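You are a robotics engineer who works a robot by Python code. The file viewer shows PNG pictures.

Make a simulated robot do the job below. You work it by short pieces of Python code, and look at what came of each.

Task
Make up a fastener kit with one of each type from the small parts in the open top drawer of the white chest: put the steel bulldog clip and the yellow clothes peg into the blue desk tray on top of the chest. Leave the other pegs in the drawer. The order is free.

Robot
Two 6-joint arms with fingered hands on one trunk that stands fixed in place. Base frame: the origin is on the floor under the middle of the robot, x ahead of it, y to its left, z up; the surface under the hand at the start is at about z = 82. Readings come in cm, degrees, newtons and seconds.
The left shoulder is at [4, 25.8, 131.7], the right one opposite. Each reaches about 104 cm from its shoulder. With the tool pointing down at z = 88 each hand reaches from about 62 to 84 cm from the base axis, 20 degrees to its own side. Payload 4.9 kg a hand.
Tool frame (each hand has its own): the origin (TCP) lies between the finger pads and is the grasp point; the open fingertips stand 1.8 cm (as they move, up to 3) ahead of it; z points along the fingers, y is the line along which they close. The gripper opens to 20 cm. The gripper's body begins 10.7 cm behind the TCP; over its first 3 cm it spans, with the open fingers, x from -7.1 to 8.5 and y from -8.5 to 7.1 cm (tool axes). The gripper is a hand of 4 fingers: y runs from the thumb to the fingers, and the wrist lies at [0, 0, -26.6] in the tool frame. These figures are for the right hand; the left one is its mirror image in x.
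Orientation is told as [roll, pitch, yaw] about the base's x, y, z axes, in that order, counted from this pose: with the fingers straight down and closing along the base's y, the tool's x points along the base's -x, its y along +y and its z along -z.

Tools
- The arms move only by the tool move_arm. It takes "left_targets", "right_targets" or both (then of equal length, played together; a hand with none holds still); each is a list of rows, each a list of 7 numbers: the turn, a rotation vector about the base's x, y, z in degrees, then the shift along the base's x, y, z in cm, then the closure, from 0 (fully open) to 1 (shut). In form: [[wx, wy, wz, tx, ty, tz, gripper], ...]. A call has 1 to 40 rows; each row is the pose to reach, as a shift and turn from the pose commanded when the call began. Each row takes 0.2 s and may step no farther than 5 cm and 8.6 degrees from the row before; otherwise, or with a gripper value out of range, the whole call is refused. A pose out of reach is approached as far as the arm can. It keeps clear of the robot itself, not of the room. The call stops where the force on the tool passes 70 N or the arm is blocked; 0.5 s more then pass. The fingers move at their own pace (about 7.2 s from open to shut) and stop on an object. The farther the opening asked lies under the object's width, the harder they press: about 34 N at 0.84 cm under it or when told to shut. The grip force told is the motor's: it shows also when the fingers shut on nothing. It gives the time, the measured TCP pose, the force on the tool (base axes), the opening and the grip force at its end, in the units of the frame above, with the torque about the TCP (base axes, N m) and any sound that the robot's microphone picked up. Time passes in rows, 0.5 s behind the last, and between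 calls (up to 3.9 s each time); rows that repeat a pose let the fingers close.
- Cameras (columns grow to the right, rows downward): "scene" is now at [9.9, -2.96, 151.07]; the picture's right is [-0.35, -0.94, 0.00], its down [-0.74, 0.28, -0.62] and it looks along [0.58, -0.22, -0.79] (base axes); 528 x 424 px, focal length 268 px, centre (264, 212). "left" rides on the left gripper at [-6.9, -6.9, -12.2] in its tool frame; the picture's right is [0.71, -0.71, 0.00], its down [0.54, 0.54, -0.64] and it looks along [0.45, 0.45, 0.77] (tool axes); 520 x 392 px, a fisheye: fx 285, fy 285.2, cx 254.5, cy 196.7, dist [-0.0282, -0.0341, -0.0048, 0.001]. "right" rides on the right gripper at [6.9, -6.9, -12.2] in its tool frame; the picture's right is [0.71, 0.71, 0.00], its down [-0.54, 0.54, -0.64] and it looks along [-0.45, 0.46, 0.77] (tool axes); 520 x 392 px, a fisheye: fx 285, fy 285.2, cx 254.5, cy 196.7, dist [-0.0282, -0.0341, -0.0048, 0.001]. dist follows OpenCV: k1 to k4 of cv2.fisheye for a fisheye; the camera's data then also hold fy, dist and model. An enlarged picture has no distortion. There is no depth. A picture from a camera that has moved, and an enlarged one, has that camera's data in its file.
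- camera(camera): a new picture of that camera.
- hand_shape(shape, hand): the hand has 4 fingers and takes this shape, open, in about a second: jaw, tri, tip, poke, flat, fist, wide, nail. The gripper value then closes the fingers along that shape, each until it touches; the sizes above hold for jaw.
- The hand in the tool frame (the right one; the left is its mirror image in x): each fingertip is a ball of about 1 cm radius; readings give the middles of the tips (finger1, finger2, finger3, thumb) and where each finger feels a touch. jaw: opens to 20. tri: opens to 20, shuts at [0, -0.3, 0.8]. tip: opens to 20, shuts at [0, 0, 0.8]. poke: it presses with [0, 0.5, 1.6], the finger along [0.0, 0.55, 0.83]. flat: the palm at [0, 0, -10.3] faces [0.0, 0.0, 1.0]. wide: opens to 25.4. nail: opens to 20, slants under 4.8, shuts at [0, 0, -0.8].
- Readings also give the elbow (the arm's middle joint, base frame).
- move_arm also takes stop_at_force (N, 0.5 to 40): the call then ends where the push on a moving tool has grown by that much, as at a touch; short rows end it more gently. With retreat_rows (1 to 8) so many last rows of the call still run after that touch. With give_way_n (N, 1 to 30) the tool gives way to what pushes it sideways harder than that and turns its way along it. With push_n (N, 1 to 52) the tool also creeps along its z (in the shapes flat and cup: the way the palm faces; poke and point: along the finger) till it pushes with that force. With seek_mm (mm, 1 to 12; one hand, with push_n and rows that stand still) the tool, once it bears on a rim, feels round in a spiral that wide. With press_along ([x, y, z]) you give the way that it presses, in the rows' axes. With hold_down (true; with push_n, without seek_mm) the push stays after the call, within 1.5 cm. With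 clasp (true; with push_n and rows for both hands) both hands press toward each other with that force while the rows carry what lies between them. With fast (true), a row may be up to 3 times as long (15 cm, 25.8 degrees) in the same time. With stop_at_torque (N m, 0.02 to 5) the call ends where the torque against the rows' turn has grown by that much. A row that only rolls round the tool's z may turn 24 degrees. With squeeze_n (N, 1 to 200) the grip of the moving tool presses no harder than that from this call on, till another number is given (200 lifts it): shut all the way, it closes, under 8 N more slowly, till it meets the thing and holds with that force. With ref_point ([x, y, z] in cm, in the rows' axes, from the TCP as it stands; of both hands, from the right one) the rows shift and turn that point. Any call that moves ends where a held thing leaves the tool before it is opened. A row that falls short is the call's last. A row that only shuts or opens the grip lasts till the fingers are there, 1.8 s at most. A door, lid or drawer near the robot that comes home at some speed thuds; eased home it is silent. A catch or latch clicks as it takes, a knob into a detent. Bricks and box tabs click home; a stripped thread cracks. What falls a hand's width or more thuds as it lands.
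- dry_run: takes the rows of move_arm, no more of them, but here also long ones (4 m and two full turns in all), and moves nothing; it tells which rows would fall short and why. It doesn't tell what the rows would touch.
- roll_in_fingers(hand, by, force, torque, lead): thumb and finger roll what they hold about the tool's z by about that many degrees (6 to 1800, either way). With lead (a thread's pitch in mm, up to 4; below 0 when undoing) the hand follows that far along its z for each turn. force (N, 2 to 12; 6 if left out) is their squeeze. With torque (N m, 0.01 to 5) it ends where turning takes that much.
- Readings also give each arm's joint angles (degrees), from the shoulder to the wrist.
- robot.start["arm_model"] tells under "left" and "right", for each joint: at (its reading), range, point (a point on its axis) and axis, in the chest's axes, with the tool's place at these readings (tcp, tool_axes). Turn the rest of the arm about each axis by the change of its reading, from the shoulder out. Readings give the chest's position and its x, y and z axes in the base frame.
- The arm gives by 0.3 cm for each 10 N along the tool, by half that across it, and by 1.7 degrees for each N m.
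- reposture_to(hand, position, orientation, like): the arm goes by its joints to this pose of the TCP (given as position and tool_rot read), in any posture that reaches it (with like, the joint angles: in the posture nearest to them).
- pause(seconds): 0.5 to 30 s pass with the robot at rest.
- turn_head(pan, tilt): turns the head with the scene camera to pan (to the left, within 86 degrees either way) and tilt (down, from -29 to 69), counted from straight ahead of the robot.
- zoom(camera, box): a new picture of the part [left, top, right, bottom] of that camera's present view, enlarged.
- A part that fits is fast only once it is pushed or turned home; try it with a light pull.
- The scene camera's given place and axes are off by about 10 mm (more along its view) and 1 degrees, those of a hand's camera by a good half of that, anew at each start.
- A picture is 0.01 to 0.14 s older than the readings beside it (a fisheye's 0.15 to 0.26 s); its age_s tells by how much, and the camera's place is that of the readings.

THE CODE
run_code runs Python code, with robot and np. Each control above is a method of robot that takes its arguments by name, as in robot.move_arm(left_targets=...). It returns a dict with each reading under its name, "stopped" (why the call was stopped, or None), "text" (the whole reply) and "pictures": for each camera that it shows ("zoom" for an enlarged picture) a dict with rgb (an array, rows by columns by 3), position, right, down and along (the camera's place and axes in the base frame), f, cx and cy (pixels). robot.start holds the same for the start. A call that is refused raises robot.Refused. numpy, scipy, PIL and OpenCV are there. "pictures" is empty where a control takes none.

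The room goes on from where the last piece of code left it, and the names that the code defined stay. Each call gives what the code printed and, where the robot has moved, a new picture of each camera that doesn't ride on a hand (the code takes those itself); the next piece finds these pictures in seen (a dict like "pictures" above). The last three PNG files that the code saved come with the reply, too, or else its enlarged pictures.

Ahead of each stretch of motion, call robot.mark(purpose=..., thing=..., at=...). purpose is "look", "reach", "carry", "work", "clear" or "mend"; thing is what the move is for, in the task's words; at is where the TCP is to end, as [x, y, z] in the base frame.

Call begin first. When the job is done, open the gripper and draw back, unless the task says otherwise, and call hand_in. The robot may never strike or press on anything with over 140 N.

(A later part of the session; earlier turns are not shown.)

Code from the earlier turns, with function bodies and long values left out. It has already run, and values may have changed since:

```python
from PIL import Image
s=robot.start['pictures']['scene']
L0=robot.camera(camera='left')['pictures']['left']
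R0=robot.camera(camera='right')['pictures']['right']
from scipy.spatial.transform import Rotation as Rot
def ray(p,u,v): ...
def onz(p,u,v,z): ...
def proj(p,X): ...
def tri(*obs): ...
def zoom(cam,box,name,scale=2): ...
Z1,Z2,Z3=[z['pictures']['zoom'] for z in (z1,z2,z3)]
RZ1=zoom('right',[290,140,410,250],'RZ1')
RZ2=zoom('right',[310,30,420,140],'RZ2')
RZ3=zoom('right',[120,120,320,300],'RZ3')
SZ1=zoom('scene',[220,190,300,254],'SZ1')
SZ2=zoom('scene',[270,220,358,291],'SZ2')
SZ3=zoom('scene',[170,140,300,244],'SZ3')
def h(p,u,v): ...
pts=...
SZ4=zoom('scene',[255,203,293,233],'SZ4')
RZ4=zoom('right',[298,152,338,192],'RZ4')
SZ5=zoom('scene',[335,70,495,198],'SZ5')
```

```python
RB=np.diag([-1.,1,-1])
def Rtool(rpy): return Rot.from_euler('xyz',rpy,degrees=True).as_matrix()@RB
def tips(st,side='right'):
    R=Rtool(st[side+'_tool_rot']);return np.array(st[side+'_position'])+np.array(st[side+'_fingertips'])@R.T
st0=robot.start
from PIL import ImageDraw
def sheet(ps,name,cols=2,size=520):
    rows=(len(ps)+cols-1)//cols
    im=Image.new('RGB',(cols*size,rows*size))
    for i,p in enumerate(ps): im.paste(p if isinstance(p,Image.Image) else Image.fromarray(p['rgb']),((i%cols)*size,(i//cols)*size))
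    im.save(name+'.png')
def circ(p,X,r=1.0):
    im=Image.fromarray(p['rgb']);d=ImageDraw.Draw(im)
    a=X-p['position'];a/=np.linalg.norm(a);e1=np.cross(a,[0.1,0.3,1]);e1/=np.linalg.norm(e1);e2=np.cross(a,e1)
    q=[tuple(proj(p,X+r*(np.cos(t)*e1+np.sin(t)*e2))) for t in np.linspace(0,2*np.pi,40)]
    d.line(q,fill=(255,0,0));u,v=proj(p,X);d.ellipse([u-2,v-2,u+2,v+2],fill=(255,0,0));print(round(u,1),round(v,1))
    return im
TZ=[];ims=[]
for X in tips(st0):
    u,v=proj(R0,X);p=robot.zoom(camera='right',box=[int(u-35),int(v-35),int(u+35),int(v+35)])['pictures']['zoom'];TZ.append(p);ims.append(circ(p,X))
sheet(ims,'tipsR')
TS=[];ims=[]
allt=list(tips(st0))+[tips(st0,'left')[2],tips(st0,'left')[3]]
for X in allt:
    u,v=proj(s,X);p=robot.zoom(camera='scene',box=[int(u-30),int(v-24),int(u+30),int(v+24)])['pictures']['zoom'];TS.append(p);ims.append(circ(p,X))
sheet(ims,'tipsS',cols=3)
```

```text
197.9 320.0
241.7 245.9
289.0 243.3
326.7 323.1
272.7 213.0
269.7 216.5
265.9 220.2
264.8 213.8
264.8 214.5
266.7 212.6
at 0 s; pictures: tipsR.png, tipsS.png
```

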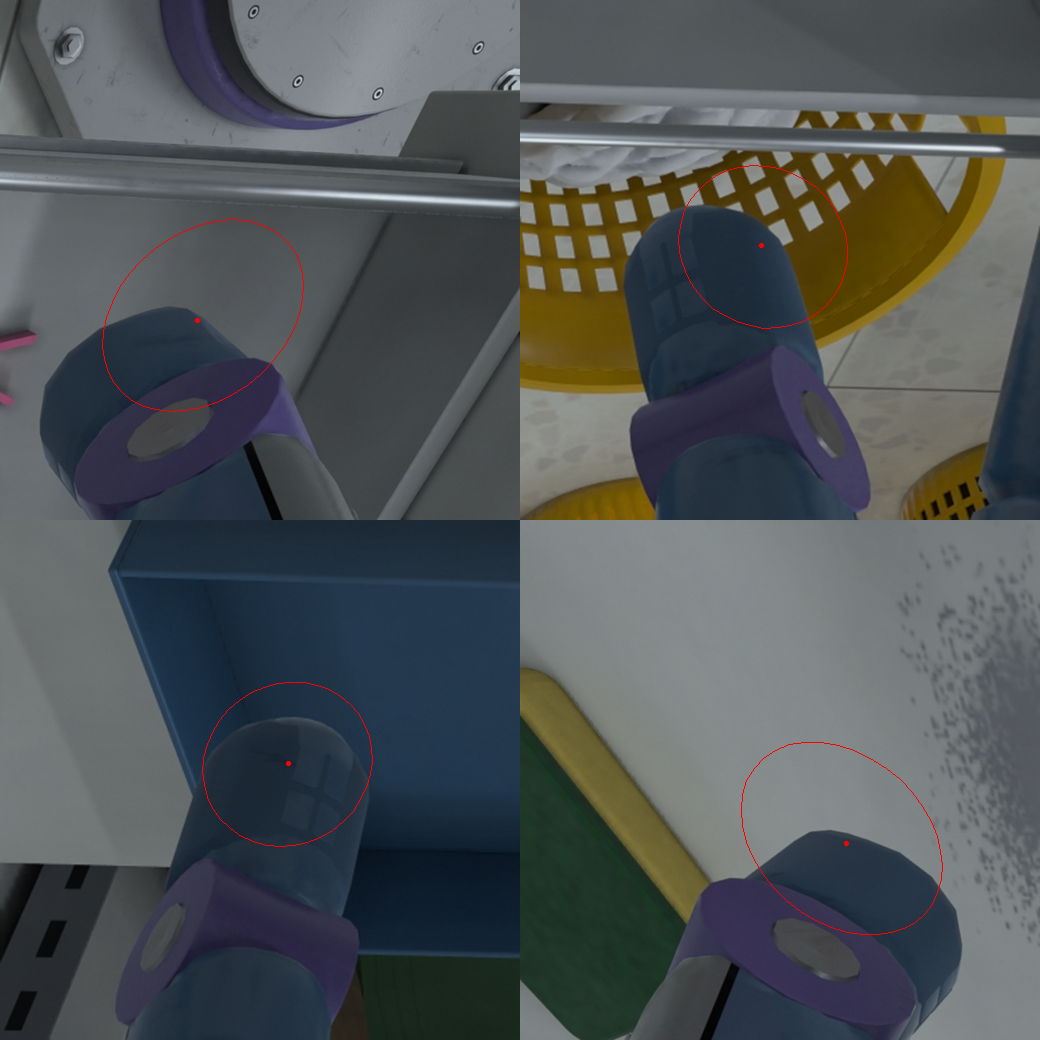

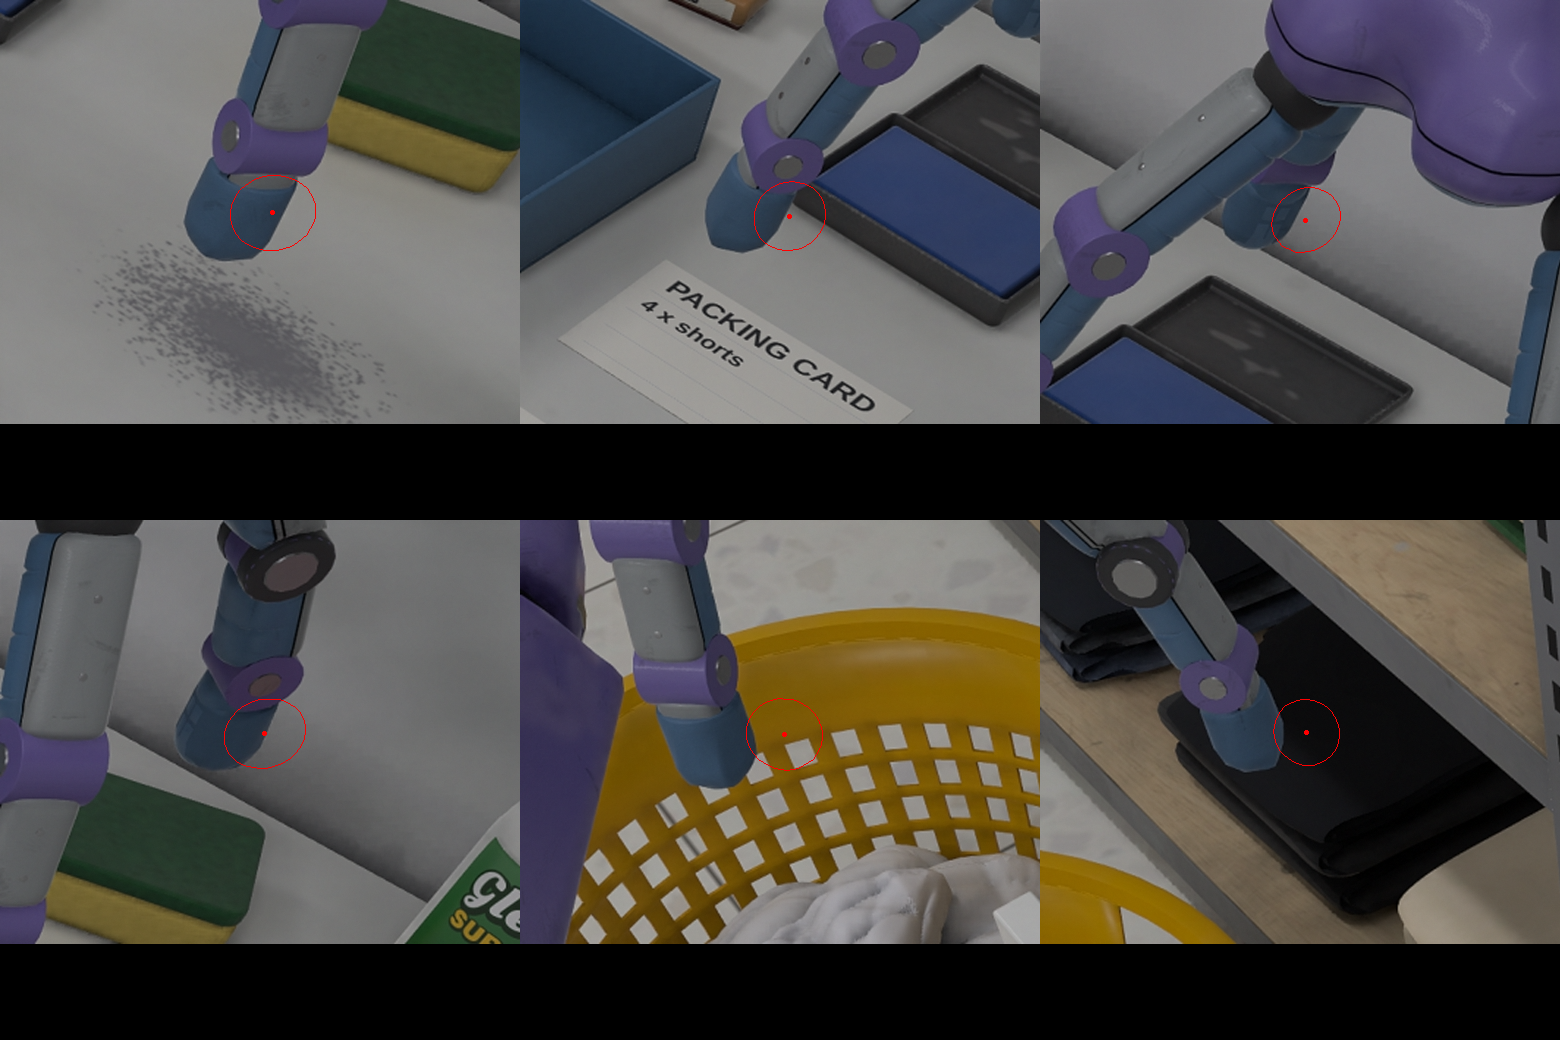

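```python
from scipy.optimize import least_squares
def camname(p): return 'scene' if abs(p['position'][2]-151)<3 else 'right'
def corr(p,e):
    q=dict(p);M=np.array([p['right'],p['down'],p['along']]).T
    q['position']=np.array(p['position'])+M@e[:3]
    M2=M@Rot.from_rotvec(np.radians(e[3:6])).as_matrix()
    q['right'],q['down'],q['along']=M2.T
    return q
known=[(TZ[i],uv,tips(st0)[i],0.06) for i,uv in enumerate([(141,402),(188,286),(286,277),(340,405)])]
known+=[(TS[i],uv,allt[i],0.15) for i,uv in enumerate([(228,222),(222,217),(218,215),(218,214),(194,230),(207,217)])]
groups={'top':[k for k in pts if k.startswith('card')]+['tray bot near front'],
 'peg':[k for k in pts if k.split()[0] in('peg','pink','blue')],
 'rim':[k for k in pts if k.startswith('tray top')]}
def BA(verbose=True,zprior=None):
    global E,P3
    names=list(pts);gn=list(groups)
    X0=np.array([tri(*pts[k])[0] for k in names])
    x0=np.r_[np.zeros(12),[np.mean([X0[names.index(k)][2] for k in groups[g]]) for g in gn],X0.ravel()]
    def res(x):
        e={'scene':x[:6],'right':x[6:12]};gz=x[12:12+len(gn)];X=x[12+len(gn):].reshape(-1,3)
        r=list(x[:6]/[.7,.7,1.2,.7,.7,.7])+list(x[6:12]/[.4,.4,.7,.45,.45,.45])
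        cache={}
        def C(p):
            if id(p) not in cache: cache[id(p)]=corr(p,e[camname(p)])
            return cache[id(p)]
        for p,uv,Y,sg in known:
            o,d=ray(C(p),*uv);r+=list(np.cross(Y-o,d)/sg)
        for i,k in enumerate(names):
            for p,u,v in pts[k]:
                o,d=ray(C(p),u,v);r+=list(np.cross(X[i]-o,d)/0.07)
        for g,z in zip(gn,gz):
            r+=[(X[names.index(k)][2]-z)/0.04 for k in groups[g]]
            if zprior and g in zprior: r.append((z-zprior[g][0])/zprior[g][1])
        return np.array(r)
    so=least_squares(res,x0);x=so.x
    E={'scene':x[:6],'right':x[6:12]};P3=dict(zip(names,x[12+len(gn):].reshape(-1,3)))
    print('cost',so.cost,{k:v.round(2) for k,v in E.items()},dict(zip(gn,x[12:12+len(gn)].round(2))))
    if verbose:
        for k in names: print(k,P3[k].round(2))
def C(p): return corr(p,E[camname(p)])
def hz(p,u,v,z): return onz(C(p),(u-.5)/2,(v-.5)/2,z).round(2)
def ctri(*obs): return tri(*[(C(p),u,v) for p,u,v in obs])
BA()
```

```text
cost 16.59034692966221 {'scene': array([ 0.35, -0.8 ,  0.9 , -0.39,  0.91,  0.39]), 'right': array([ 0.27, -0.71, -0.72, -0.19,  0.16, -0.22])} {'top': np.float64(82.34), 'peg': np.float64(63.13), 'rim': np.float64(86.58)}
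peg nose top [ 75.9  -17.13  63.13]
peg pivot top [ 72.56 -17.59  63.12]
peg legA top [ 68.9  -19.63  63.13]
peg legB top [ 68.46 -16.5   63.12]
clip hole [ 72.45 -31.57  64.36]
clip lip L [ 67.22 -27.19  61.94]
pink pivot [ 40.99 -34.83  63.13]
pink nose [ 42.18 -38.23  63.12]
blue pivot [ 49.52 -31.74  63.14]
blue nose [ 50.24 -35.19  63.13]
card1 a [ 69.32 -50.33  82.35]
card1 b [ 57.76 -54.89  82.34]
card1 c [ 55.04 -47.95  82.35]
card1 d [ 66.5  -43.4   82.35]
card2 a [ 73.18 -61.54  82.34]
card2 b [ 61.51 -66.04  82.33]
card2 c [ 58.77 -59.14  82.35]
card2 d [ 70.42 -54.61  82.35]
tray top near front [ 69.9  -40.33  86.57]
tray bot near front [ 69.72 -40.33  82.35]
tray top near back [ 78.65 -66.37  86.58]
tray top far front [ 88.2  -33.91  86.58]
at 0 s; pictures: none, as the robot has not moved
```

```python
zf=62.0
print('side wall foot',hz(RZ1,80,631,zf),hz(RZ1,804,656,zf),hz(SZ3,864,374,zf),hz(SZ3,313,720,zf))
print('front wall foot',hz(RZ1,990,290,zf))
def line3(a,b):
    # two image segments -> 3D line
    ns=[]
    for p,u1,v1,u2,v2 in (a,b):
        o,d1=ray(C(p),u1/2,v1/2);_,d2=ray(C(p),u2/2,v2/2);ns.append((o,np.cross(d1,d2),d1,d2))
    o,n,d1,d2=ns[0];o2,n2=ns[1][:2]
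    return [(o+d*((o2-o)@n2)/(d@n2)).round(2) for d in (d1,d2)]
print('foot',line3((SZ3,864,374,313,720),(RZ1,80,631,804,656)))
print('wall top inner',line3((SZ3,232,628,850,258),(RZ1,40,825,890,851)))
print('rail',line3((SZ3,202,595,820,238),(RZ1,30,885,880,909)))
print('chest top edge',hz(RZ1,205,0,82.3),hz(RZ1,10,990,82.3),hz(SZ3,694,92,82.3),hz(SZ3,1050,360,82.3))
print('front panel corner',ctri(h(SZ3,65,501),h(L0,451,113)),onz(C(SZ3),32,250,79.5),onz(C(SZ3),49,242,79.5))
print('clip lipL',ctri(h(SZ4,295,674),h(RZ4,719,464)),'lipR',hz(SZ4,779,577,62.0))
print('plate top L',ctri(h(SZ4,274,549),h(RZ4,688,558)))
print('hole',ctri(h(SZ4,440,217),h(RZ4,369,691)))
print('neck L at ear',ctri(h(SZ4,405,279),h(RZ4,432,670)),'R',ctri(h(SZ4,508,260),h(RZ4,358,635)))
zz=ctri(h(SZ4,274,549),h(RZ4,688,558))[0][2]
print('plate top R',hz(SZ4,760,459,zz))
for z in (62.7,62.9,63.1): print('barrel end L centre',hz(SZ4,258,530,z))
print('ear edges',hz(SZ4,366,222,64.35),hz(SZ4,518,216,64.35),'lower ear L',hz(SZ4,356,302,62.3))
print('peg leg bottom',ctri(h(SZ1,252,564),h(RZ1,566,441)),ctri(h(SZ1,347,523),h(RZ1,486,423)))
print('peg bulge',hz(SZ1,197,399,63.1),hz(SZ1,250,384,63.1),'waist',hz(SZ1,227,441,63.1),hz(SZ1,262,426,63.1))
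```

```text
side wall foot [ 82.56 -28.05  62.  ] [73.74 -2.17 62.  ] [ 86.46 -40.06  62.  ] [74.73 -5.66 62.  ]
front wall foot [58.32 -7.6  62.  ]
foot [array([ 85.54, -39.65,  63.03]), array([73.95, -5.65, 63.04])]
wall top inner [array([73.64, -3.29, 72.07]), array([ 85.66, -38.47,  72.09])]
rail [array([74.9 , -2.46, 73.37]), array([ 85.27, -36.55,  74.48])]
chest top edge [ 51.51 -44.52  82.3 ] [ 79.64 -34.65  82.3 ] [ 89.26 -31.35  82.3 ] [ 67.08 -39.61  82.3 ]
front panel corner (array([78.52,  1.31, 77.53]), [0.65, 0.65]) [76.96805565  1.80594826 79.5       ] [77.34289254  0.28794471 79.5       ]
clip lipL (array([ 67.16, -27.19,  62.07]), [0.03, 0.03]) lipR [ 66.23 -34.44  62.  ]
plate top L (array([ 68.43, -27.36,  63.38]), [0.01, 0.01])
hole (array([ 72.48, -31.59,  64.32]), [0.04, 0.04])
neck L at ear (array([ 71.72, -30.72,  64.18]), [0.01, 0.01]) R (array([ 71.54, -32.28,  64.15]), [0.01, 0.01])
plate top R [ 67.39 -34.55  63.38]
barrel end L centre [ 69.28 -27.45  62.7 ]
barrel end L centre [ 69.15 -27.4   62.9 ]
barrel end L centre [ 69.01 -27.34  63.1 ]
ear edges [ 72.81 -30.53  64.35] [ 72.11 -32.66  64.35] lower ear L [ 72.92 -30.46  62.3 ]
peg leg bottom (array([ 68.64, -16.47,  61.74]), [0.02, 0.02]) (array([ 68.92, -19.59,  61.88]), [0.01, 0.01])
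peg bulge [ 74.07 -16.58  63.1 ] [ 74.03 -18.27  63.1 ] waist [ 72.25 -16.95  63.1 ] [ 72.4  -18.11  63.1 ]
at 0 s; pictures: none, as the robot has not moved
```

```python
for n,l in dict(purple=[(218,143),(263,218),(340,138),(434,102)],white=[(421,293),(459,378),(550,300),(653,275)],blue=[(171,481),(229,562),(392,408)]).items():
    print(n,[hz(SZ2,u,v,63.1)[:2] for u,v in l])
R=Rtool(st0['right_tool_rot']);p0=np.array(st0['right_position'])
for uv in [(337,240),(352,262),(400,285),(440,305),(447,335),(480,355),(530,366),(575,360),(620,347),(680,362),(730,350),(752,325),(378,188)]:
    q=R.T@(hz(SZ5,*uv,106.19+12.3)-p0);print(uv,q.round(1),round(np.hypot(*q[:2]),1))
print(help(robot.dry_run))
```

```text
purple [array([ 61.13, -34.24]), array([ 57.98, -34.4 ]), array([ 59.87, -38.07]), array([ 60.04, -41.6 ])]
white [array([ 53.63, -37.9 ]), array([ 50.46, -37.62]), array([ 51.93, -41.6 ]), array([ 51.56, -45.11])]
blue [array([ 50.44, -27.8 ]), array([ 47.36, -28.32]), array([ 50.27, -35.2 ])]
(337, 240) [ -0.5   7.  -12.3] 7.0
(352, 262) [  0.8   6.8 -12.3] 6.8
(400, 285) [  2.1   5.5 -12.3] 5.9
(440, 305) [  3.2   4.5 -12.3] 5.5
(447, 335) [  4.8   4.8 -12.3] 6.8
(480, 355) [  5.9   4.  -12.3] 7.1
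(530, 366) [  6.4   2.6 -12.3] 6.9
(575, 360) [  6.    1.1 -12.3] 6.1
(620, 347) [  5.2  -0.5 -12.3] 5.2
(680, 362) [  5.9  -2.1 -12.3] 6.3
(730, 350) [  5.2  -3.9 -12.3] 6.5
(752, 325) [  3.8  -5.2 -12.3] 6.4
(378, 188) [ -3.9   4.8 -12.3] 6.2
Help on function call in module __main__:

call(**given)

None
at 0 s; pictures: none, as the robot has not moved
```

```python
from scipy.spatial.transform import Slerp
from math import comb
U=np.array([.9466,.3223,0]);N=np.array([-.3223,.9466,0]);Zv=np.array([0,0,1.])
def az(d): return np.array([np.cos(np.radians(d)),np.sin(np.radians(d)),0])
def Rg(a,tilt):
    # far pair toward azimuth a; tilt>0: wrist leans toward the robot
    return Rot.from_rotvec(-np.radians(tilt)*az(a+90)).as_matrix()@Rtool([0,0,a-45])
cmd=dict(p=np.array(st0['right_position']),R=Rtool(st0['right_tool_rot']),g=0.0)
def path(ctrl,R1,g1,n,c=None,gfrac=0.7,rspan=(0,1)):
    c=c or cmd
    P=np.array([c['p']]+list(ctrl),float);m=len(P)-1
    tt=np.linspace(0,1,400);Bz=sum(comb(m,i)*((1-tt)**(m-i)*tt**i)[:,None]*P[i] for i in range(m+1))
    L=np.r_[0,np.cumsum(np.linalg.norm(np.diff(Bz,axis=0),axis=1))]+tt*1e-9
    sl=Slerp([0,1],Rot.from_matrix([c['R'],R1]));out=[]
    for k in range(1,n+1):
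        x=k/n;f=0.25*x+0.75*(3*x*x-2*x**3)
        p=np.array([np.interp(f*L[-1],L,Bz[:,j]) for j in range(3)])
        fr=np.clip((f-rspan[0])/(rspan[1]-rspan[0]),0,1)
        out.append(dict(p=p,R=sl(fr).as_matrix(),g=c['g']+(g1-c['g'])*min(1,x/gfrac)))
    return out
def rows(ps):
    return [[*map(float,np.degrees(Rot.from_matrix(q['R']@cmd['R'].T).as_rotvec())),*map(float,q['p']-cmd['p']),float(q['g'])] for q in ps]
def spheres(q):
    r=11-10*q['g'];z=-12.1+np.sqrt(14**2-(r-5.4)**2);S=[]
    for d in ([1,0],[0,1],[-1,0],[0,-1]):
        for f,rad in ((0,1),(.17,1.5),(.33,1.2),(.5,1.6),(.75,1.3),(1,1.5)):
            rr=r+(5.4-r)*f;S.append([d[0]*rr,d[1]*rr,z+(-12.1-z)*f,rad])
    for t in range(0,360,20):
        for zz in(-12,-15): S.append([*(5.7*az(t)[:2]),zz,1.5])
    S.append([7.8,-7.8,-13.3,3]);S.append([0,0,-20,4.2])
    S=np.array(S);return q['p']+S[:,:3]@q['R'].T,S[:,3]
boxes=dict(slab=([-30,-105,79.8],[74.6,-58.5,82.4]),wall=([68.6,-66,60],[71.5,-25,75.3]),front=([10,-25.8,55],[74.5,-22,80]))
def clear(ps,bx=None):
    o={}
    for k,(lo,hi) in (bx or boxes).items():
        m=[]
        for q in ps:
            X,r=spheres(q);Y=np.c_[X@U,X@N,X[:,2]]
            m.append((np.linalg.norm(np.maximum(0,np.maximum(np.array(lo)-Y,Y-np.array(hi))),axis=1)-r).min())
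        o[k]=(round(float(min(m)),1),int(np.argmin(m)))
    return o
def show(r):
    print('stopped',r['stopped']);print('\n'.join(l for l in r['text'].split('\n') if not l.startswith(('left','chest','head'))))
def go(ps,**kw):
    global cmd,last
    last=robot.move_arm(right_targets=rows(ps),**kw);show(last)
    if last['stopped'] or 'push_n' in kw: cmd=dict(p=np.array(last['right_position']),R=ps[-1]['R'],g=ps[-1]['g'])
    else: cmd=dict(ps[-1])
    return last
Bc=np.array([68.7,-31.05,63.0]);Rc=Rg(-7.8,-9)
pc=Bc-Rc@np.array([-3.29,3.29,1.85]);print(pc)
hov=pc+9*Zv+2.5*N
ps=path([hov+[-1,1.5,30],hov],Rc,0.33,18)
print(clear(ps),clear([dict(p=pc,R=Rc,g=.33)]))
print(robot.dry_run(right_targets=rows(ps+[dict(p=pc,R=Rc,g=.33)]))['text'])
for tilt in (7,9,11):
    Rp=Rg(7.5,tilt);pp=np.array([72.56,-17.59,62.95])-0.9*az(7.5)-Rp@np.array([1.33,-1.33,1.6])
    q=dict(p=pp,R=Rp,g=.72)
    print(tilt,pp,clear([q]),robot.dry_run(right_targets=rows([dict(q,p=pp+[-3,-6,27]),dict(q,p=pp+[-1,0,12]),q]))['text'])
```

```text
[ 64.43376487 -30.46559848  65.55507586]
{'slab': (3.2, 13), 'wall': (9.0, 17), 'front': (12.9, 15)} {'slab': (0.7, 0), 'wall': (8.8, 0), 'front': (15.4, 0)}
right hand would fall short: row 6, 7, 8, 9, 10, 11, 12, 13, 14, 15, 16, 17, 18, 19 (row 6: joint 2 at its end (1 is at the shoulder); short by 1.2 cm and 1.0 degrees; another posture of the arm reaches the last pose)
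right fingertips at the last pose, as now bent (base frame): [[57.8, -22.0, 65.9], [72.9, -24.0, 63.5], [70.8, -39.3, 63.5], [55.7, -37.3, 65.9]]
7 [ 73.32528946 -17.48924773  64.76729838] {'slab': (11.5, 0), 'wall': (0.0, 0), 'front': (6.9, 0)} right hand would fall short: row 1, 2, 3 (row 1: joint 2 at its end (1 is at the shoulder); short by 26.3 cm and 10.0 degrees; no clear posture reaches the last pose from here; it does with the tool turned by [4.0, -30.0, 0.0] degrees about the base axes)
right fingertips at the last pose, as now bent (base frame): [[64.9, -11.0, 63.0], [80.0, -9.0, 64.9], [82.0, -24.3, 64.9], [66.8, -26.4, 63.0]]
9 [ 73.2613995  -17.497659    64.82453956] {'slab': (11.6, 0), 'wall': (0.1, 0), 'front': (6.8, 0)} right hand would fall short: row 1, 2, 3 (row 1: joint 2 at its end (1 is at the shoulder); short by 25.9 cm and 10.0 degrees; another posture of the arm reaches the last pose)
right fingertips at the last pose, as now bent (base frame): [[64.8, -11.0, 62.8], [79.9, -9.0, 65.2], [82.0, -24.3, 65.2], [66.8, -26.4, 62.8]]
11 [ 73.19556785 -17.50632591  64.8794969 ] {'slab': (11.7, 0), 'wall': (0.2, 0), 'front': (6.6, 0)} right hand would fall short: row 1, 2, 3 (row 1: joint 2 at its end (1 is at the shoulder); short by 25.5 cm and 11.0 degrees; another posture of the arm reaches the last pose)
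right fingertips at the last pose, as now bent (base frame): [[64.9, -11.0, 62.5], [79.9, -9.0, 65.5], [81.9, -24.3, 65.5], [66.8, -26.4, 62.6]]
at 0 s; pictures: scene
```

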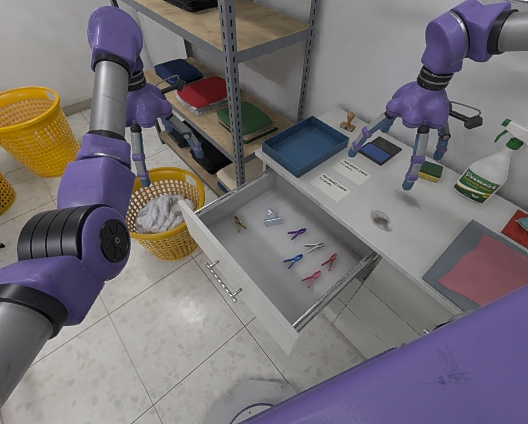

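```python
AM=st0['arm_model'];CH=np.array([0,0,131.7])
def fk(q,side='right',allp=False):
    m=AM[side];R=np.eye(3);t=np.zeros(3);P=[];A=[]
    for i in range(7):
        a=np.array(m['axis'][i]);p=np.array(m['point'][i]);P.append(R@p+t+CH);A.append(R@a)
        if np.linalg.norm(a)<.5: continue
        Ri=Rot.from_rotvec(a/np.linalg.norm(a)*np.radians(q[i]-m['at'][i])).as_matrix()
        t=t+R@(p-Ri@p);R=R@Ri
    T=R@np.array(m['tcp'])+t+CH;Rt=R@np.array(m['tool_axes']).T
    return (T,Rt,np.array(P),np.array(A)) if allp else (T,Rt)
idx=[0,1,3,4,5,6]
def ik(p,R,q0,side='right',bounded=False):
    def res(x):
        q=np.zeros(7);q[idx]=x;T,Rt=fk(q,side)
        return np.r_[T-p,30*Rot.from_matrix(Rt@R.T).as_rotvec()]
    so=least_squares(res,np.array(q0,float)[idx],method='lm',max_nfev=300);q=np.zeros(7);q[idx]=so.x
    return q,np.linalg.norm(so.fun)
rng=np.random.default_rng(0)
def allik(p,R,side='right',n=40):
    rg=np.array(AM[side]['range']);S=[]
    for _ in range(n):
        q,e=ik(p,R,rng.uniform(rg[:,0],rg[:,1]),side);q=(q+180)%360-180
        if e<.02 and q[3]>0 and not any(np.abs(q-x).max()<2 for x in S): S.append(q)
    for q in sorted(S,key=lambda q:q[0]):
        print('  ',q.round(0),'OK' if ((q>=rg[:,0]-.01)&(q<=rg[:,1]+.01)).all() else '--','elbow',fk(q,side,True)[2][3].round(0))
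    return S
print('start');allik(cmd['p'],cmd['R'])
print('clip');allik(pc,Rc)
print('above clip');allik(pc+[0,3,27],Rc)
print('peg');allik(pp,Rp)
print('tray clip');allik(54.8*U-68.7*N+85.5*Zv,Rg(18.8,0))
print('tray peg');allik(58.3*U-77*N+85.5*Zv,Rg(18.8,16))
print('left clip');allik(pc,Rc,'left');
```

```text
start
   [-15. 113.   0. 102. 134. -83. -30.] OK elbow [ 11. -60. 145.]
   [-15. 113.   0. 102. -94.  83. 102.] OK elbow [ 11. -60. 145.]
   [  18.   67.    0.  102. -169.  148.   66.] -- elbow [ 12. -60. 119.]
   [  18.   67.    0.  102.  131. -148.    6.] OK elbow [ 12. -60. 119.]
clip
   [-106.  176.    0.   31. -161.  -61.  -26.] -- elbow [ 39. -28. 118.]
   [-106.  176.    0.   31.  -14.   61.  121.] -- elbow [ 39. -28. 118.]
   [ 42.   4.   0.  31. 154.  99. 109.] OK elbow [ 31. -28. 106.]
   [ 42.   4.   0.  31.  34. -99. -11.] OK elbow [ 31. -28. 106.]
above clip
   [ -63.  178.    0.   73. -164.  -61.  -23.] -- elbow [ 39. -27. 145.]
   [-63. 178.   0.  73. -17.  61. 124.] -- elbow [ 39. -27. 145.]
peg
   [-108. -174.    0.   28. -173.  -39.  -35.] -- elbow [ 38. -22. 117.]
   [-108. -174.    0.   28.  -13.   39.  125.] -- elbow [ 38. -22. 117.]
   [ 43.  -6.   0.  28. 156.  71. 113.] OK elbow [ 32. -22. 107.]
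   [ 43.  -6.   0.  28.  15. -71. -28.] OK elbow [ 32. -22. 107.]
tray clip
   [ -88.  163.    0.   33. -162.  -70.  -62.] -- elbow [ 40. -37. 130.]
   [-88. 163.   0.  33. -20.  70.  80.] -- elbow [ 40. -37. 130.]
   [ 57.  17.   0.  33. 154. 110.  66.] OK elbow [ 36. -37. 115.]
   [  57.   17.    0.   33.   45. -110.  -43.] OK elbow [ 36. -37. 115.]
tray peg
left clip
at 0 s; pictures: none, as the robot has not moved
```

```python
q0=np.array(st0['right_joint angles'])
print('bottle base',onz(C(s),472,192,82.3).round(1))
print('start housing dir',-fk(q0,'right',True)[3][5].round(2))
for P,tl in (([66,-25,90],0),([68,-27,92],5),([64.5,-24,86],0)):
    print(P,tl);S=allik(np.array(P,float),Rg(-7.8,tl))
    rg=np.array(AM['right']['range'])
    for q in S:
        if not ((q>=rg[:,0]-.01)&(q<=rg[:,1]+.01)).all(): continue
        print(' ->',q.round(0),'housing',-fk(q,'right',True)[3][5].round(2))
        for f in np.linspace(0,1,11):
            T,Rt,PP,A=fk(q0+(q-q0)*f,'right',True)
            d=np.array(P)-cmd['p'];t=np.clip((T-cmd['p'])@d/(d@d),0,1)
            print('     ',T.round(0),'z',Rt[:,2].round(2),'wrist',PP[5].round(0),'dev',round(np.linalg.norm(T-cmd['p']-t*d)))
```

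```text
bottle base [ 42.3 -93.9  82.3]
start housing dir [-0.18 -0.85  0.5 ]
[66, -25, 90] 0
   [ -63. -179.    0.   79. -168.  -45.  -25.] -- elbow [ 39. -25. 146.]
   [ -63. -179.    0.   79.  -11.   45.  132.] -- elbow [ 39. -25. 146.]
   [ 36.  -1.   0.  79. 116. 152.  80.] OK elbow [ 28. -25. 103.]
   [  36.   -1.    0.   79.   62. -152.   26.] OK elbow [ 28. -25. 103.]
 -> [  36.   -1.    0.   79.   62. -152.   26.] housing [-0.77  0.39  0.5 ]
      [ 49. -55. 106.] z [ 0. -0. -1.] wrist [ 49. -55. 133.] dev 0
      [ 59. -51. 108.] z [ 0.41  0.31 -0.86] wrist [ 48. -59. 131.] dev 8
      [ 67. -50. 115.] z [ 0.77  0.41 -0.49] wrist [ 47. -61. 128.] dev 20
      [ 73. -56. 122.] z [ 0.96  0.25 -0.09] wrist [ 47. -62. 125.] dev 29
      [ 74. -65. 125.] z [ 0.98 -0.11  0.14] wrist [ 48. -62. 121.] dev 33
      [ 74. -72. 119.] z [ 0.87 -0.48  0.08] wrist [ 50. -59. 117.] dev 33
      [ 72. -73. 109.] z [ 0.71 -0.67 -0.21] wrist [ 53. -55. 114.] dev 30
      [ 71. -66.  97.] z [ 0.53 -0.63 -0.57] wrist [ 57. -50. 112.] dev 26
      [ 69. -53.  89.] z [ 0.34 -0.4  -0.85] wrist [ 60. -43. 112.] dev 20
      [ 68. -38.  87.] z [ 0.15 -0.15 -0.98] wrist [ 64. -34. 113.] dev 11
      [ 66. -25.  90.] z [ 0.  0. -1.] wrist [ 66. -25. 117.] dev 0
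 -> [ 36.  -1.   0.  79. 116. 152.  80.] housing [-0.77 -0.39  0.5 ]
      [ 49. -55. 106.] z [ 0. -0. -1.] wrist [ 49. -55. 133.] dev 0
      [ 47. -45. 109.] z [-0.02  0.54 -0.84] wrist [ 48. -59. 131.] dev 9
      [ 47. -37. 118.] z [ 0.    0.92 -0.39] wrist [ 47. -61. 128.] dev 20
      [ 47. -36. 130.] z [-0.02  0.98  0.21] wrist [ 47. -62. 125.] dev 31
      [ 45. -44. 140.] z [-0.12  0.67  0.74] wrist [ 48. -62. 121.] dev 36
      [ 43. -57. 143.] z [-0.28  0.1   0.96] wrist [ 50. -59. 117.] dev 37
      [ 43. -69. 135.] z [-0.38 -0.5   0.78] wrist [ 53. -55. 114.] dev 32
      [ 47. -73. 120.] z [-0.38 -0.88  0.28] wrist [ 57. -50. 112.] dev 23
      [ 54. -67. 103.] z [-0.25 -0.91 -0.34] wrist [ 60. -43. 112.] dev 13
      [ 61. -49.  91.] z [-0.08 -0.56 -0.82] wrist [ 64. -34. 113.] dev 12
      [ 66. -25.  90.] z [ 0.  0. -1.] wrist [ 66. -25. 117.] dev 0
[68, -27, 92] 5
   [ -60.  179.    0.   80. -172.  -40.  -26.] -- elbow [ 38. -27. 147.]
   [-60. 179.   0.  80. -12.  40. 133.] -- elbow [ 38. -27. 147.]
   [ 36.   1.   0.  80. 122. 146.  84.] OK elbow [ 29. -26. 104.]
   [  36.    1.    0.   80.   59. -146.   21.] OK elbow [ 29. -26. 104.]
 -> [ 36.   1.   0.  80. 122. 146.  84.] housing [-0.78 -0.44  0.44]
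      [ 49. -55. 106.] z [ 0. -0. -1.] wrist [ 49. -55. 133.] dev 0
      [ 47. -44. 109.] z [-0.01  0.54 -0.84] wrist [ 48. -59. 131.] dev 9
      [ 47. -36. 118.] z [ 0.01  0.92 -0.39] wrist [ 47. -61. 128.] dev 20
      [ 47. -36. 131.] z [-0.01  0.98  0.22] wrist [ 47. -62. 125.] dev 31
      [ 45. -44. 141.] z [-0.11  0.66  0.74] wrist [ 48. -61. 122.] dev 37
      [ 44. -57. 144.] z [-0.26  0.09  0.96] wrist [ 50. -59. 118.] dev 38
      [ 44. -69. 137.] z [-0.36 -0.51  0.78] wrist [ 53. -55. 116.] dev 34
      [ 48. -74. 122.] z [-0.34 -0.9   0.28] wrist [ 57. -50. 114.] dev 24
      [ 55. -68. 105.] z [-0.19 -0.92 -0.33] wrist [ 60. -43. 114.] dev 14
      [ 63. -51.  94.] z [-0.01 -0.58 -0.82] wrist [ 63. -36. 115.] dev 12
      [ 68. -27.  92.] z [ 0.09 -0.01 -1.  ] wrist [ 66. -27. 118.] dev 0
 -> [  36.    1.    0.   80.   59. -146.   21.] housing [-0.77  0.47  0.43]
      [ 49. -55. 106.] z [ 0. -0. -1.] wrist [ 49. -55. 133.] dev 0
      [ 58. -51. 108.] z [ 0.4   0.31 -0.86] wrist [ 48. -59. 131.] dev 8
      [ 67. -50. 115.] z [ 0.75  0.42 -0.51] wrist [ 47. -61. 128.] dev 18
      [ 73. -55. 123.] z [ 0.96  0.27 -0.1 ] wrist [ 47. -62. 125.] dev 28
      [ 75. -63. 126.] z [ 0.99 -0.06  0.15] wrist [ 48. -61. 122.] dev 33
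      [ 74. -71. 122.] z [ 0.89 -0.43  0.12] wrist [ 50. -59. 118.] dev 34
      [ 73. -73. 112.] z [ 0.75 -0.65 -0.14] wrist [ 53. -55. 116.] dev 30
      [ 72. -67. 101.] z [ 0.59 -0.64 -0.5 ] wrist [ 57. -50. 114.] dev 26
      [ 71. -55.  93.] z [ 0.42 -0.44 -0.79] wrist [ 60. -43. 114.] dev 20
      [ 70. -41.  90.] z [ 0.24 -0.19 -0.95] wrist [ 63. -36. 115.] dev 11
      [ 68. -27.  92.] z [ 0.09 -0.01 -1.  ] wrist [ 66. -27. 118.] dev 0
[64.5, -24, 86] 0
   [ -66. -178.    0.   80. -168.  -40.  -26.] -- elbow [ 39. -24. 144.]
   [ -66. -178.    0.   80.   -9.   40.  133.] -- elbow [ 39. -24. 144.]
   [ 31.  -2.   0.  80. 121. 144.  86.] OK elbow [ 26. -24. 102.]
   [  31.   -2.    0.   80.   55. -144.   20.] OK elbow [ 26. -24. 102.]
 -> [  31.   -2.    0.   80.   55. -144.   20.] housing [-0.73  0.47  0.5 ]
      [ 49. -55. 106.] z [ 0. -0. -1.] wrist [ 49. -55. 133.] dev 0
      [ 58. -51. 108.] z [ 0.4   0.3  -0.87] wrist [ 48. -59. 131.] dev 8
      [ 67. -50. 113.] z [ 0.74  0.42 -0.52] wrist [ 47. -61. 127.] dev 19
      [ 72. -55. 120.] z [ 0.95  0.28 -0.13] wrist [ 47. -62. 123.] dev 27
      [ 74. -63. 122.] z [ 0.99 -0.06  0.11] wrist [ 48. -61. 119.] dev 31
      [ 74. -70. 117.] z [ 0.9  -0.42  0.08] wrist [ 50. -59. 115.] dev 31
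      [ 72. -72. 107.] z [ 0.74 -0.64 -0.18] wrist [ 53. -55. 112.] dev 29
      [ 71. -66.  96.] z [ 0.56 -0.63 -0.53] wrist [ 56. -49. 110.] dev 26
      [ 69. -53.  87.] z [ 0.37 -0.44 -0.82] wrist [ 59. -42. 109.] dev 21
      [ 67. -38.  84.] z [ 0.18 -0.18 -0.97] wrist [ 62. -33. 110.] dev 11
      [ 64. -24.  86.] z [ 0.  0. -1.] wrist [ 64. -24. 113.] dev 0
 -> [ 31.  -2.   0.  80. 121. 144.  86.] housing [-0.72 -0.48  0.5 ]
      [ 49. -55. 106.] z [ 0. -0. -1.] wrist [ 49. -55. 133.] dev 0
      [ 47. -44. 108.] z [-0.01  0.54 -0.84] wrist [ 48. -59. 131.] dev 9
      [ 47. -37. 117.] z [ 0.02  0.92 -0.38] wrist [ 47. -61. 127.] dev 20
      [ 47. -36. 130.] z [0.01 0.97 0.23] wrist [ 47. -62. 123.] dev 30
      [ 46. -44. 139.] z [-0.07  0.65  0.75] wrist [ 48. -61. 119.] dev 35
      [ 45. -57. 141.] z [-0.2   0.08  0.98] wrist [ 50. -59. 115.] dev 35
      [ 45. -68. 133.] z [-0.3  -0.52  0.8 ] wrist [ 53. -55. 112.] dev 30
      [ 48. -73. 118.] z [-0.3  -0.91  0.3 ] wrist [ 56. -49. 110.] dev 21
      [ 54. -66. 100.] z [-0.2  -0.92 -0.33] wrist [ 59. -42. 109.] dev 14
      [ 61. -48.  88.] z [-0.06 -0.57 -0.82] wrist [ 62. -33. 110.] dev 13
      [ 64. -24.  86.] z [ 0.  0. -1.] wrist [ 64. -24. 113.] dev 0
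at 0 s; pictures: none, as the robot has not moved
```

```python
def rpy(R): return [float(x) for x in Rot.from_matrix(R@RB).as_euler('xyz',degrees=True)]
Pt=np.array([66,-26,92.]);Rt=Rg(-7.8,3)
robot.mark(purpose='reach',thing='steel bulldog clip',at=[float(x) for x in pc])
try:
    last=robot.reposture_to(hand='right',position=Pt.tolist(),orientation=rpy(Rt),like=[36,0,0,80,118,150,82])
    show(last);cmd=dict(p=Pt,R=Rt,g=0.)
except robot.Refused as e: print('refused',e)
```

```text
stopped None
clock: 8.6
right_position: [66.05, -26.03, 92.04]
right_tool_rot: [2.0, -2.1, -52.8]
right_ft_force: [0.4, 0.3, 0.4]
right_torque: [0.01, 0.01, 0.01]
right_finger_gap: 19.96
right_gripper_force: 0.1
right_shape: jaw
right_fingertips: [[10.86, -0.01, 0.8], [0.02, 10.9, 0.83], [-10.85, 0.01, 0.78], [-0.07, -10.97, 0.78]]
right_joint angles: [34.6, -0.1, 0.0, 83.2, 114.6, 153.5, 77.8]
right_elbow: [27.63, -25.88, 102.75]
at 9 s; pictures: scene
```

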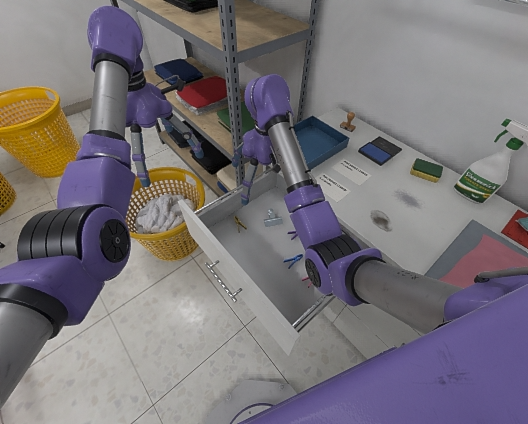

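```python
def cam(name,c='right'):
    p=robot.camera(camera=c)['pictures'][c];hh,w=p['rgb'].shape[:2]
    Image.fromarray(p['rgb']).resize((2*w,2*hh),Image.LANCZOS).save(name+'.png');return p
def zat(p,X,half,name):
    u,v=proj(C(p),X);c=camname(p);hh,w=p['rgb'].shape[:2];hv=half if c=='right' else half*.8
    u=np.clip(u,half,w-half);v=np.clip(v,hv,hh-hv)
    q=robot.zoom(camera=c,box=[int(u-half),int(v-hv),int(u+half),int(v+hv)])['pictures']['zoom']
    hh,w=q['rgb'].shape[:2];Image.fromarray(q['rgb']).resize((2*w,2*hh),Image.LANCZOS).save(name+'.png');return q
R1=cam('R1');A1=zat(R1,[69,-31,63],40,'A1');A2=zat(R1,[74,-17.5,63],50,'A2')
```

```text
at 9 s; pictures: R1.png, A1.png, A2.png
```

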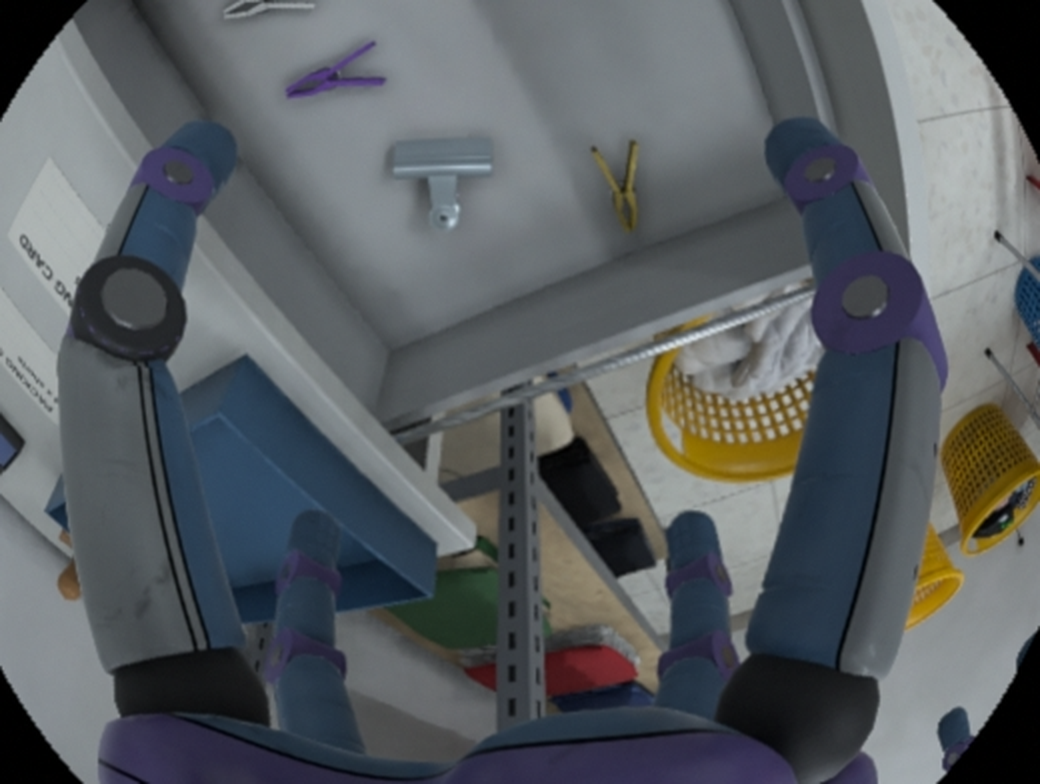

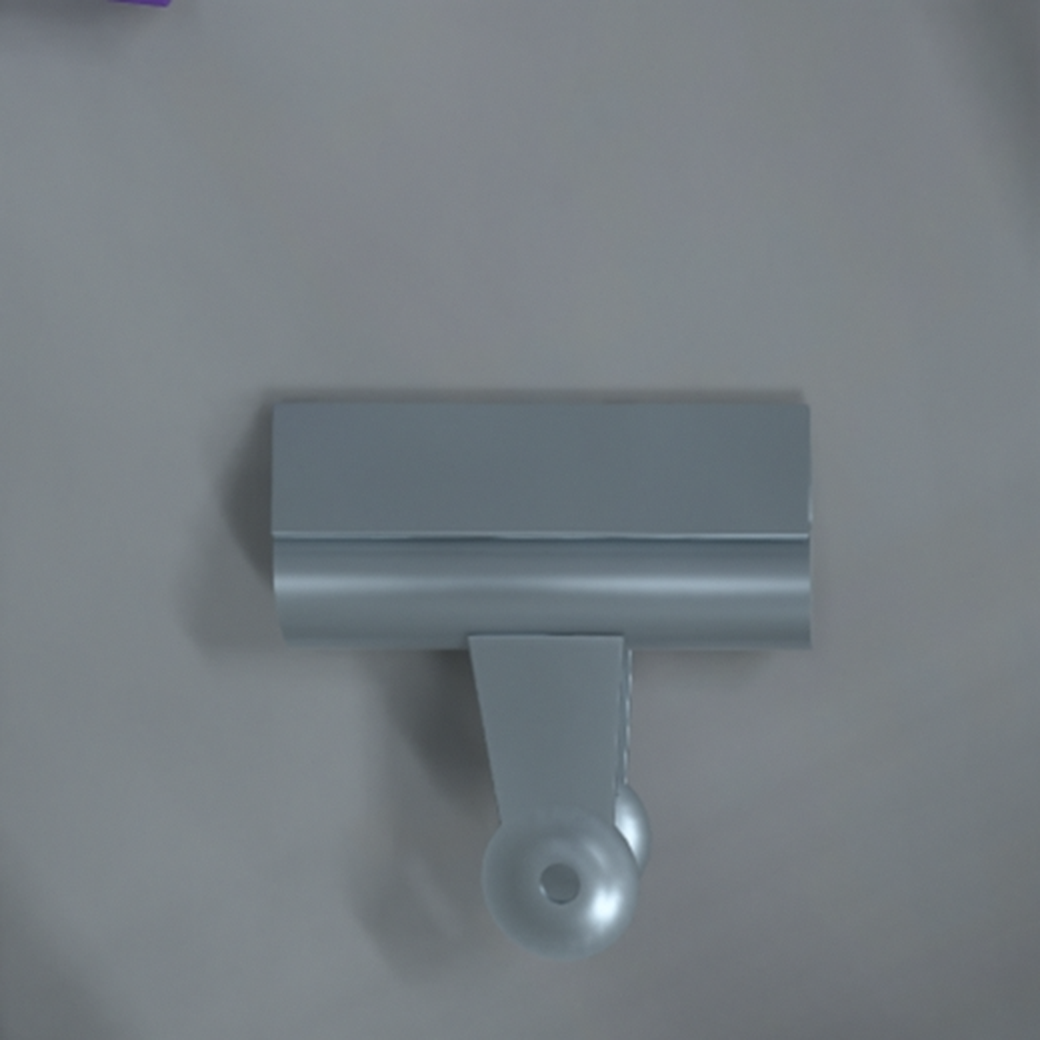

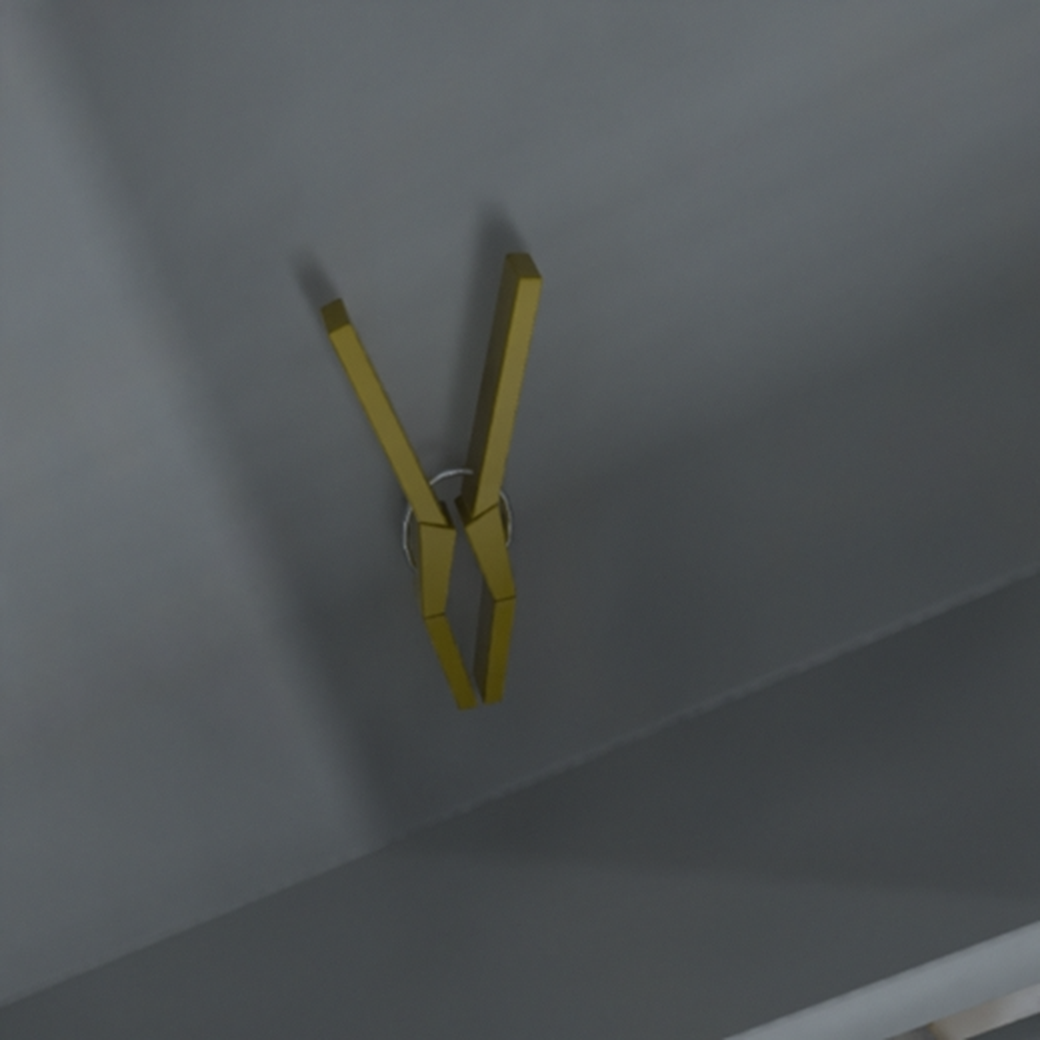

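```python
def add(k,*o): pts[k]=tuple(pts.get(k,()))+o
add('peg nose top',h(A2,480,705));add('peg pivot top',h(A2,461,526));add('peg legA top',h(A2,340,329));add('peg legB top',h(A2,531,279))
pts['clip hole']=(h(SZ4,440,217),h(RZ4,369,691),h(A1,560,884))
pts['clip lip L']=(h(SZ4,295,674),h(RZ4,719,464),h(A1,809,404))
add('clip lip R',h(SZ4,779,577),h(A1,273,404))
add('clip plate L',h(SZ4,274,549),h(RZ4,688,558),h(A1,808,535))
add('clip plate R',h(SZ4,760,459),h(A1,272,533))
add('clip neck L',h(SZ4,405,279),h(RZ4,432,670),h(A1,615,824))
add('clip neck R',h(SZ4,508,260),h(RZ4,358,635),h(A1,501,824))
add('tray top near front',h(R1,218,414));add('tray bot near front',h(R1,247,354));add('tray top far front',h(R1,432,597))
BA()
def un(p): return np.array([p@U,p@N,p[2]]).round(2)
print('barrel back',line3((A1,284,647,811,648),(SZ4,248,470,735,378)))
for z in (62.7,62.9):print(z,hz(A1,284,647,z),hz(A1,811,648,z))
print('handle base',hz(A1,469,636,63.4),hz(A1,624,637,63.4))
print('foot',[un(x) for x in line3((A2,0,1005,1040,566),(RZ1,80,631,804,656))],[un(x) for x in line3((A2,0,1005,1040,566),(SZ3,864,374,313,720))])
print('wall top',[un(x) for x in line3((A2,722,1040,1040,921),(SZ3,232,628,850,258))])
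print('rail',[un(x) for x in line3((R1,640,357,800,295),(SZ3,202,595,820,238))])
print('slab edge',un(hz(R1,474,523,82.3)),un(hz(R1,300,372,82.3)),un(hz(R1,100,125,82.3)),un(hz(R1,300,333,80.3)))
print('ring',hz(A2,403,535,62.5),hz(A2,513,522,62.5))
```

```text
cost 25.923285054302355 {'scene': array([-0.03, -0.58,  1.07, -0.18,  1.14,  0.5 ]), 'right': array([ 0.38, -0.73, -0.75, -0.23, -0.22, -0.12])} {'top': np.float64(82.22), 'peg': np.float64(62.94), 'rim': np.float64(86.51)}
peg nose top [ 76.28 -17.36  62.95]
peg pivot top [ 72.89 -17.78  62.93]
peg legA top [ 69.23 -19.81  62.94]
peg legB top [ 68.82 -16.68  62.93]
clip hole [ 72.77 -31.79  64.17]
clip lip L [ 67.47 -27.36  61.88]
pink pivot [ 41.19 -34.89  62.95]
pink nose [ 42.37 -38.3   62.94]
blue pivot [ 49.75 -31.84  62.95]
blue nose [ 50.46 -35.29  62.94]
card1 a [ 69.51 -50.5   82.23]
card1 b [ 57.89 -55.01  82.22]
card1 c [ 55.17 -48.03  82.23]
card1 d [ 66.69 -43.53  82.23]
card2 a [ 73.38 -61.79  82.22]
card2 b [ 61.63 -66.25  82.21]
card2 c [ 58.89 -59.29  82.23]
card2 d [ 70.62 -54.81  82.23]
tray top near front [ 70.13 -40.44  86.49]
tray bot near front [ 70.   -40.41  82.21]
tray top near back [ 78.84 -66.65  86.52]
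tray top far front [ 88.51 -34.12  86.52]
clip lip R [ 66.48 -34.62  61.87]
clip plate L [ 68.73 -27.54  63.2 ]
clip plate R [ 67.75 -34.8   63.08]
clip neck L [ 72.05 -30.89  63.98]
clip neck R [ 71.83 -32.47  63.98]
barrel back [array([ 69.36, -35.14,  62.88]), array([ 70.36, -27.76,  62.94])]
62.7 [ 69.42 -35.19  62.7 ] [ 70.44 -27.79  62.7 ]
62.9 [ 69.35 -35.14  62.9 ] [ 70.37 -27.77  62.9 ]
handle base [ 69.37 -32.41  63.4 ] [ 69.67 -30.28  63.4 ]
foot [array([ 68.97, -52.14,  62.29]), array([ 68.72, -31.28,  62.6 ])] [array([ 70.15, -52.69,  60.35]), array([ 69.37, -31.05,  61.53])]
wall top [array([ 67.05, -39.35,  74.38]), array([ 67.03, -34.78,  74.41])]
rail [array([ 67.07, -43.18,  77.21]), array([ 72.19, -30.39,  70.89])]
slab edge [ 71.53 -57.04  82.3 ] [ 55.67 -58.68  82.3 ] [ 38.38 -58.83  82.3 ] [ 54.58 -58.51  80.3 ]
ring [ 73.06 -18.76  62.5 ] [ 73.09 -16.82  62.5 ]
at 9 s; pictures: none, as the robot has not moved
```

```python
Bc=np.array([68.9,-31.26,62.9]);Rc=Rg(-7.8,-8.5)
pc=Bc-Rc@np.array([-3.31,3.31,1.85]);print(pc)
hov=pc+4*Zv+1.3*N
ps=path([hov+12*Zv+2.5*N,hov],Rc,0.33,15,gfrac=0.85,rspan=(0.1,1))
print(clear(ps),clear([dict(p=pc,R=Rc,g=.33)]))
d=robot.dry_run(right_targets=rows(ps+[dict(p=pc,R=Rc,g=.33)]))['text'];print(d)
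if 'fall short' not in d:
    robot.mark(purpose='reach',thing='steel bulldog clip',at=pc.tolist())
    go(ps);R2=cam('R2');A3=zat(R2,[69,-31.3,63],110,'A3');print(tips(last))
```

```text
[ 64.58412187 -30.66879824  65.42158213]
{'slab': (2.0, 14), 'wall': (7.8, 7), 'front': (10.9, 5)} {'slab': (0.5, 0), 'wall': (8.8, 0), 'front': (15.7, 0)}
every row is in reach
right fingertips at the last pose, as now bent (base frame): [[58.0, -22.0, 65.8], [73.1, -24.1, 63.5], [71.0, -39.3, 63.5], [55.8, -37.3, 65.8]]
stopped None
clock: 12.0
right_position: [64.24, -29.53, 69.32]
right_tool_rot: [-5.9, 5.9, -52.9]
right_ft_force: [0.4, -0.4, 0.6]
right_torque: [0.01, 0.01, -0.05]
right_finger_gap: 13.29
right_gripper_force: 0.1
right_shape: jaw
right_fingertips: [[7.58, -0.01, 0.76], [0.03, 7.77, 0.81], [-7.62, -0.03, 0.79], [-0.09, -7.54, 0.85]]
right_joint angles: [37.1, 3.7, 0.0, 45.7, 147.5, 111.4, 103.8]
right_elbow: [29.16, -28.37, 103.81]
right joints allow a turn about the tool's z of: [60.0, -270.0]
[[ 59.5748505  -23.50756829  69.3482203 ]
 [ 70.22050878 -24.76278653  67.72717532]
 [ 68.67499372 -35.57820722  67.75813569]
 [ 58.23801885 -34.17242723  69.24068015]]
at 12 s; pictures: scene, R2.png, A3.png
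```

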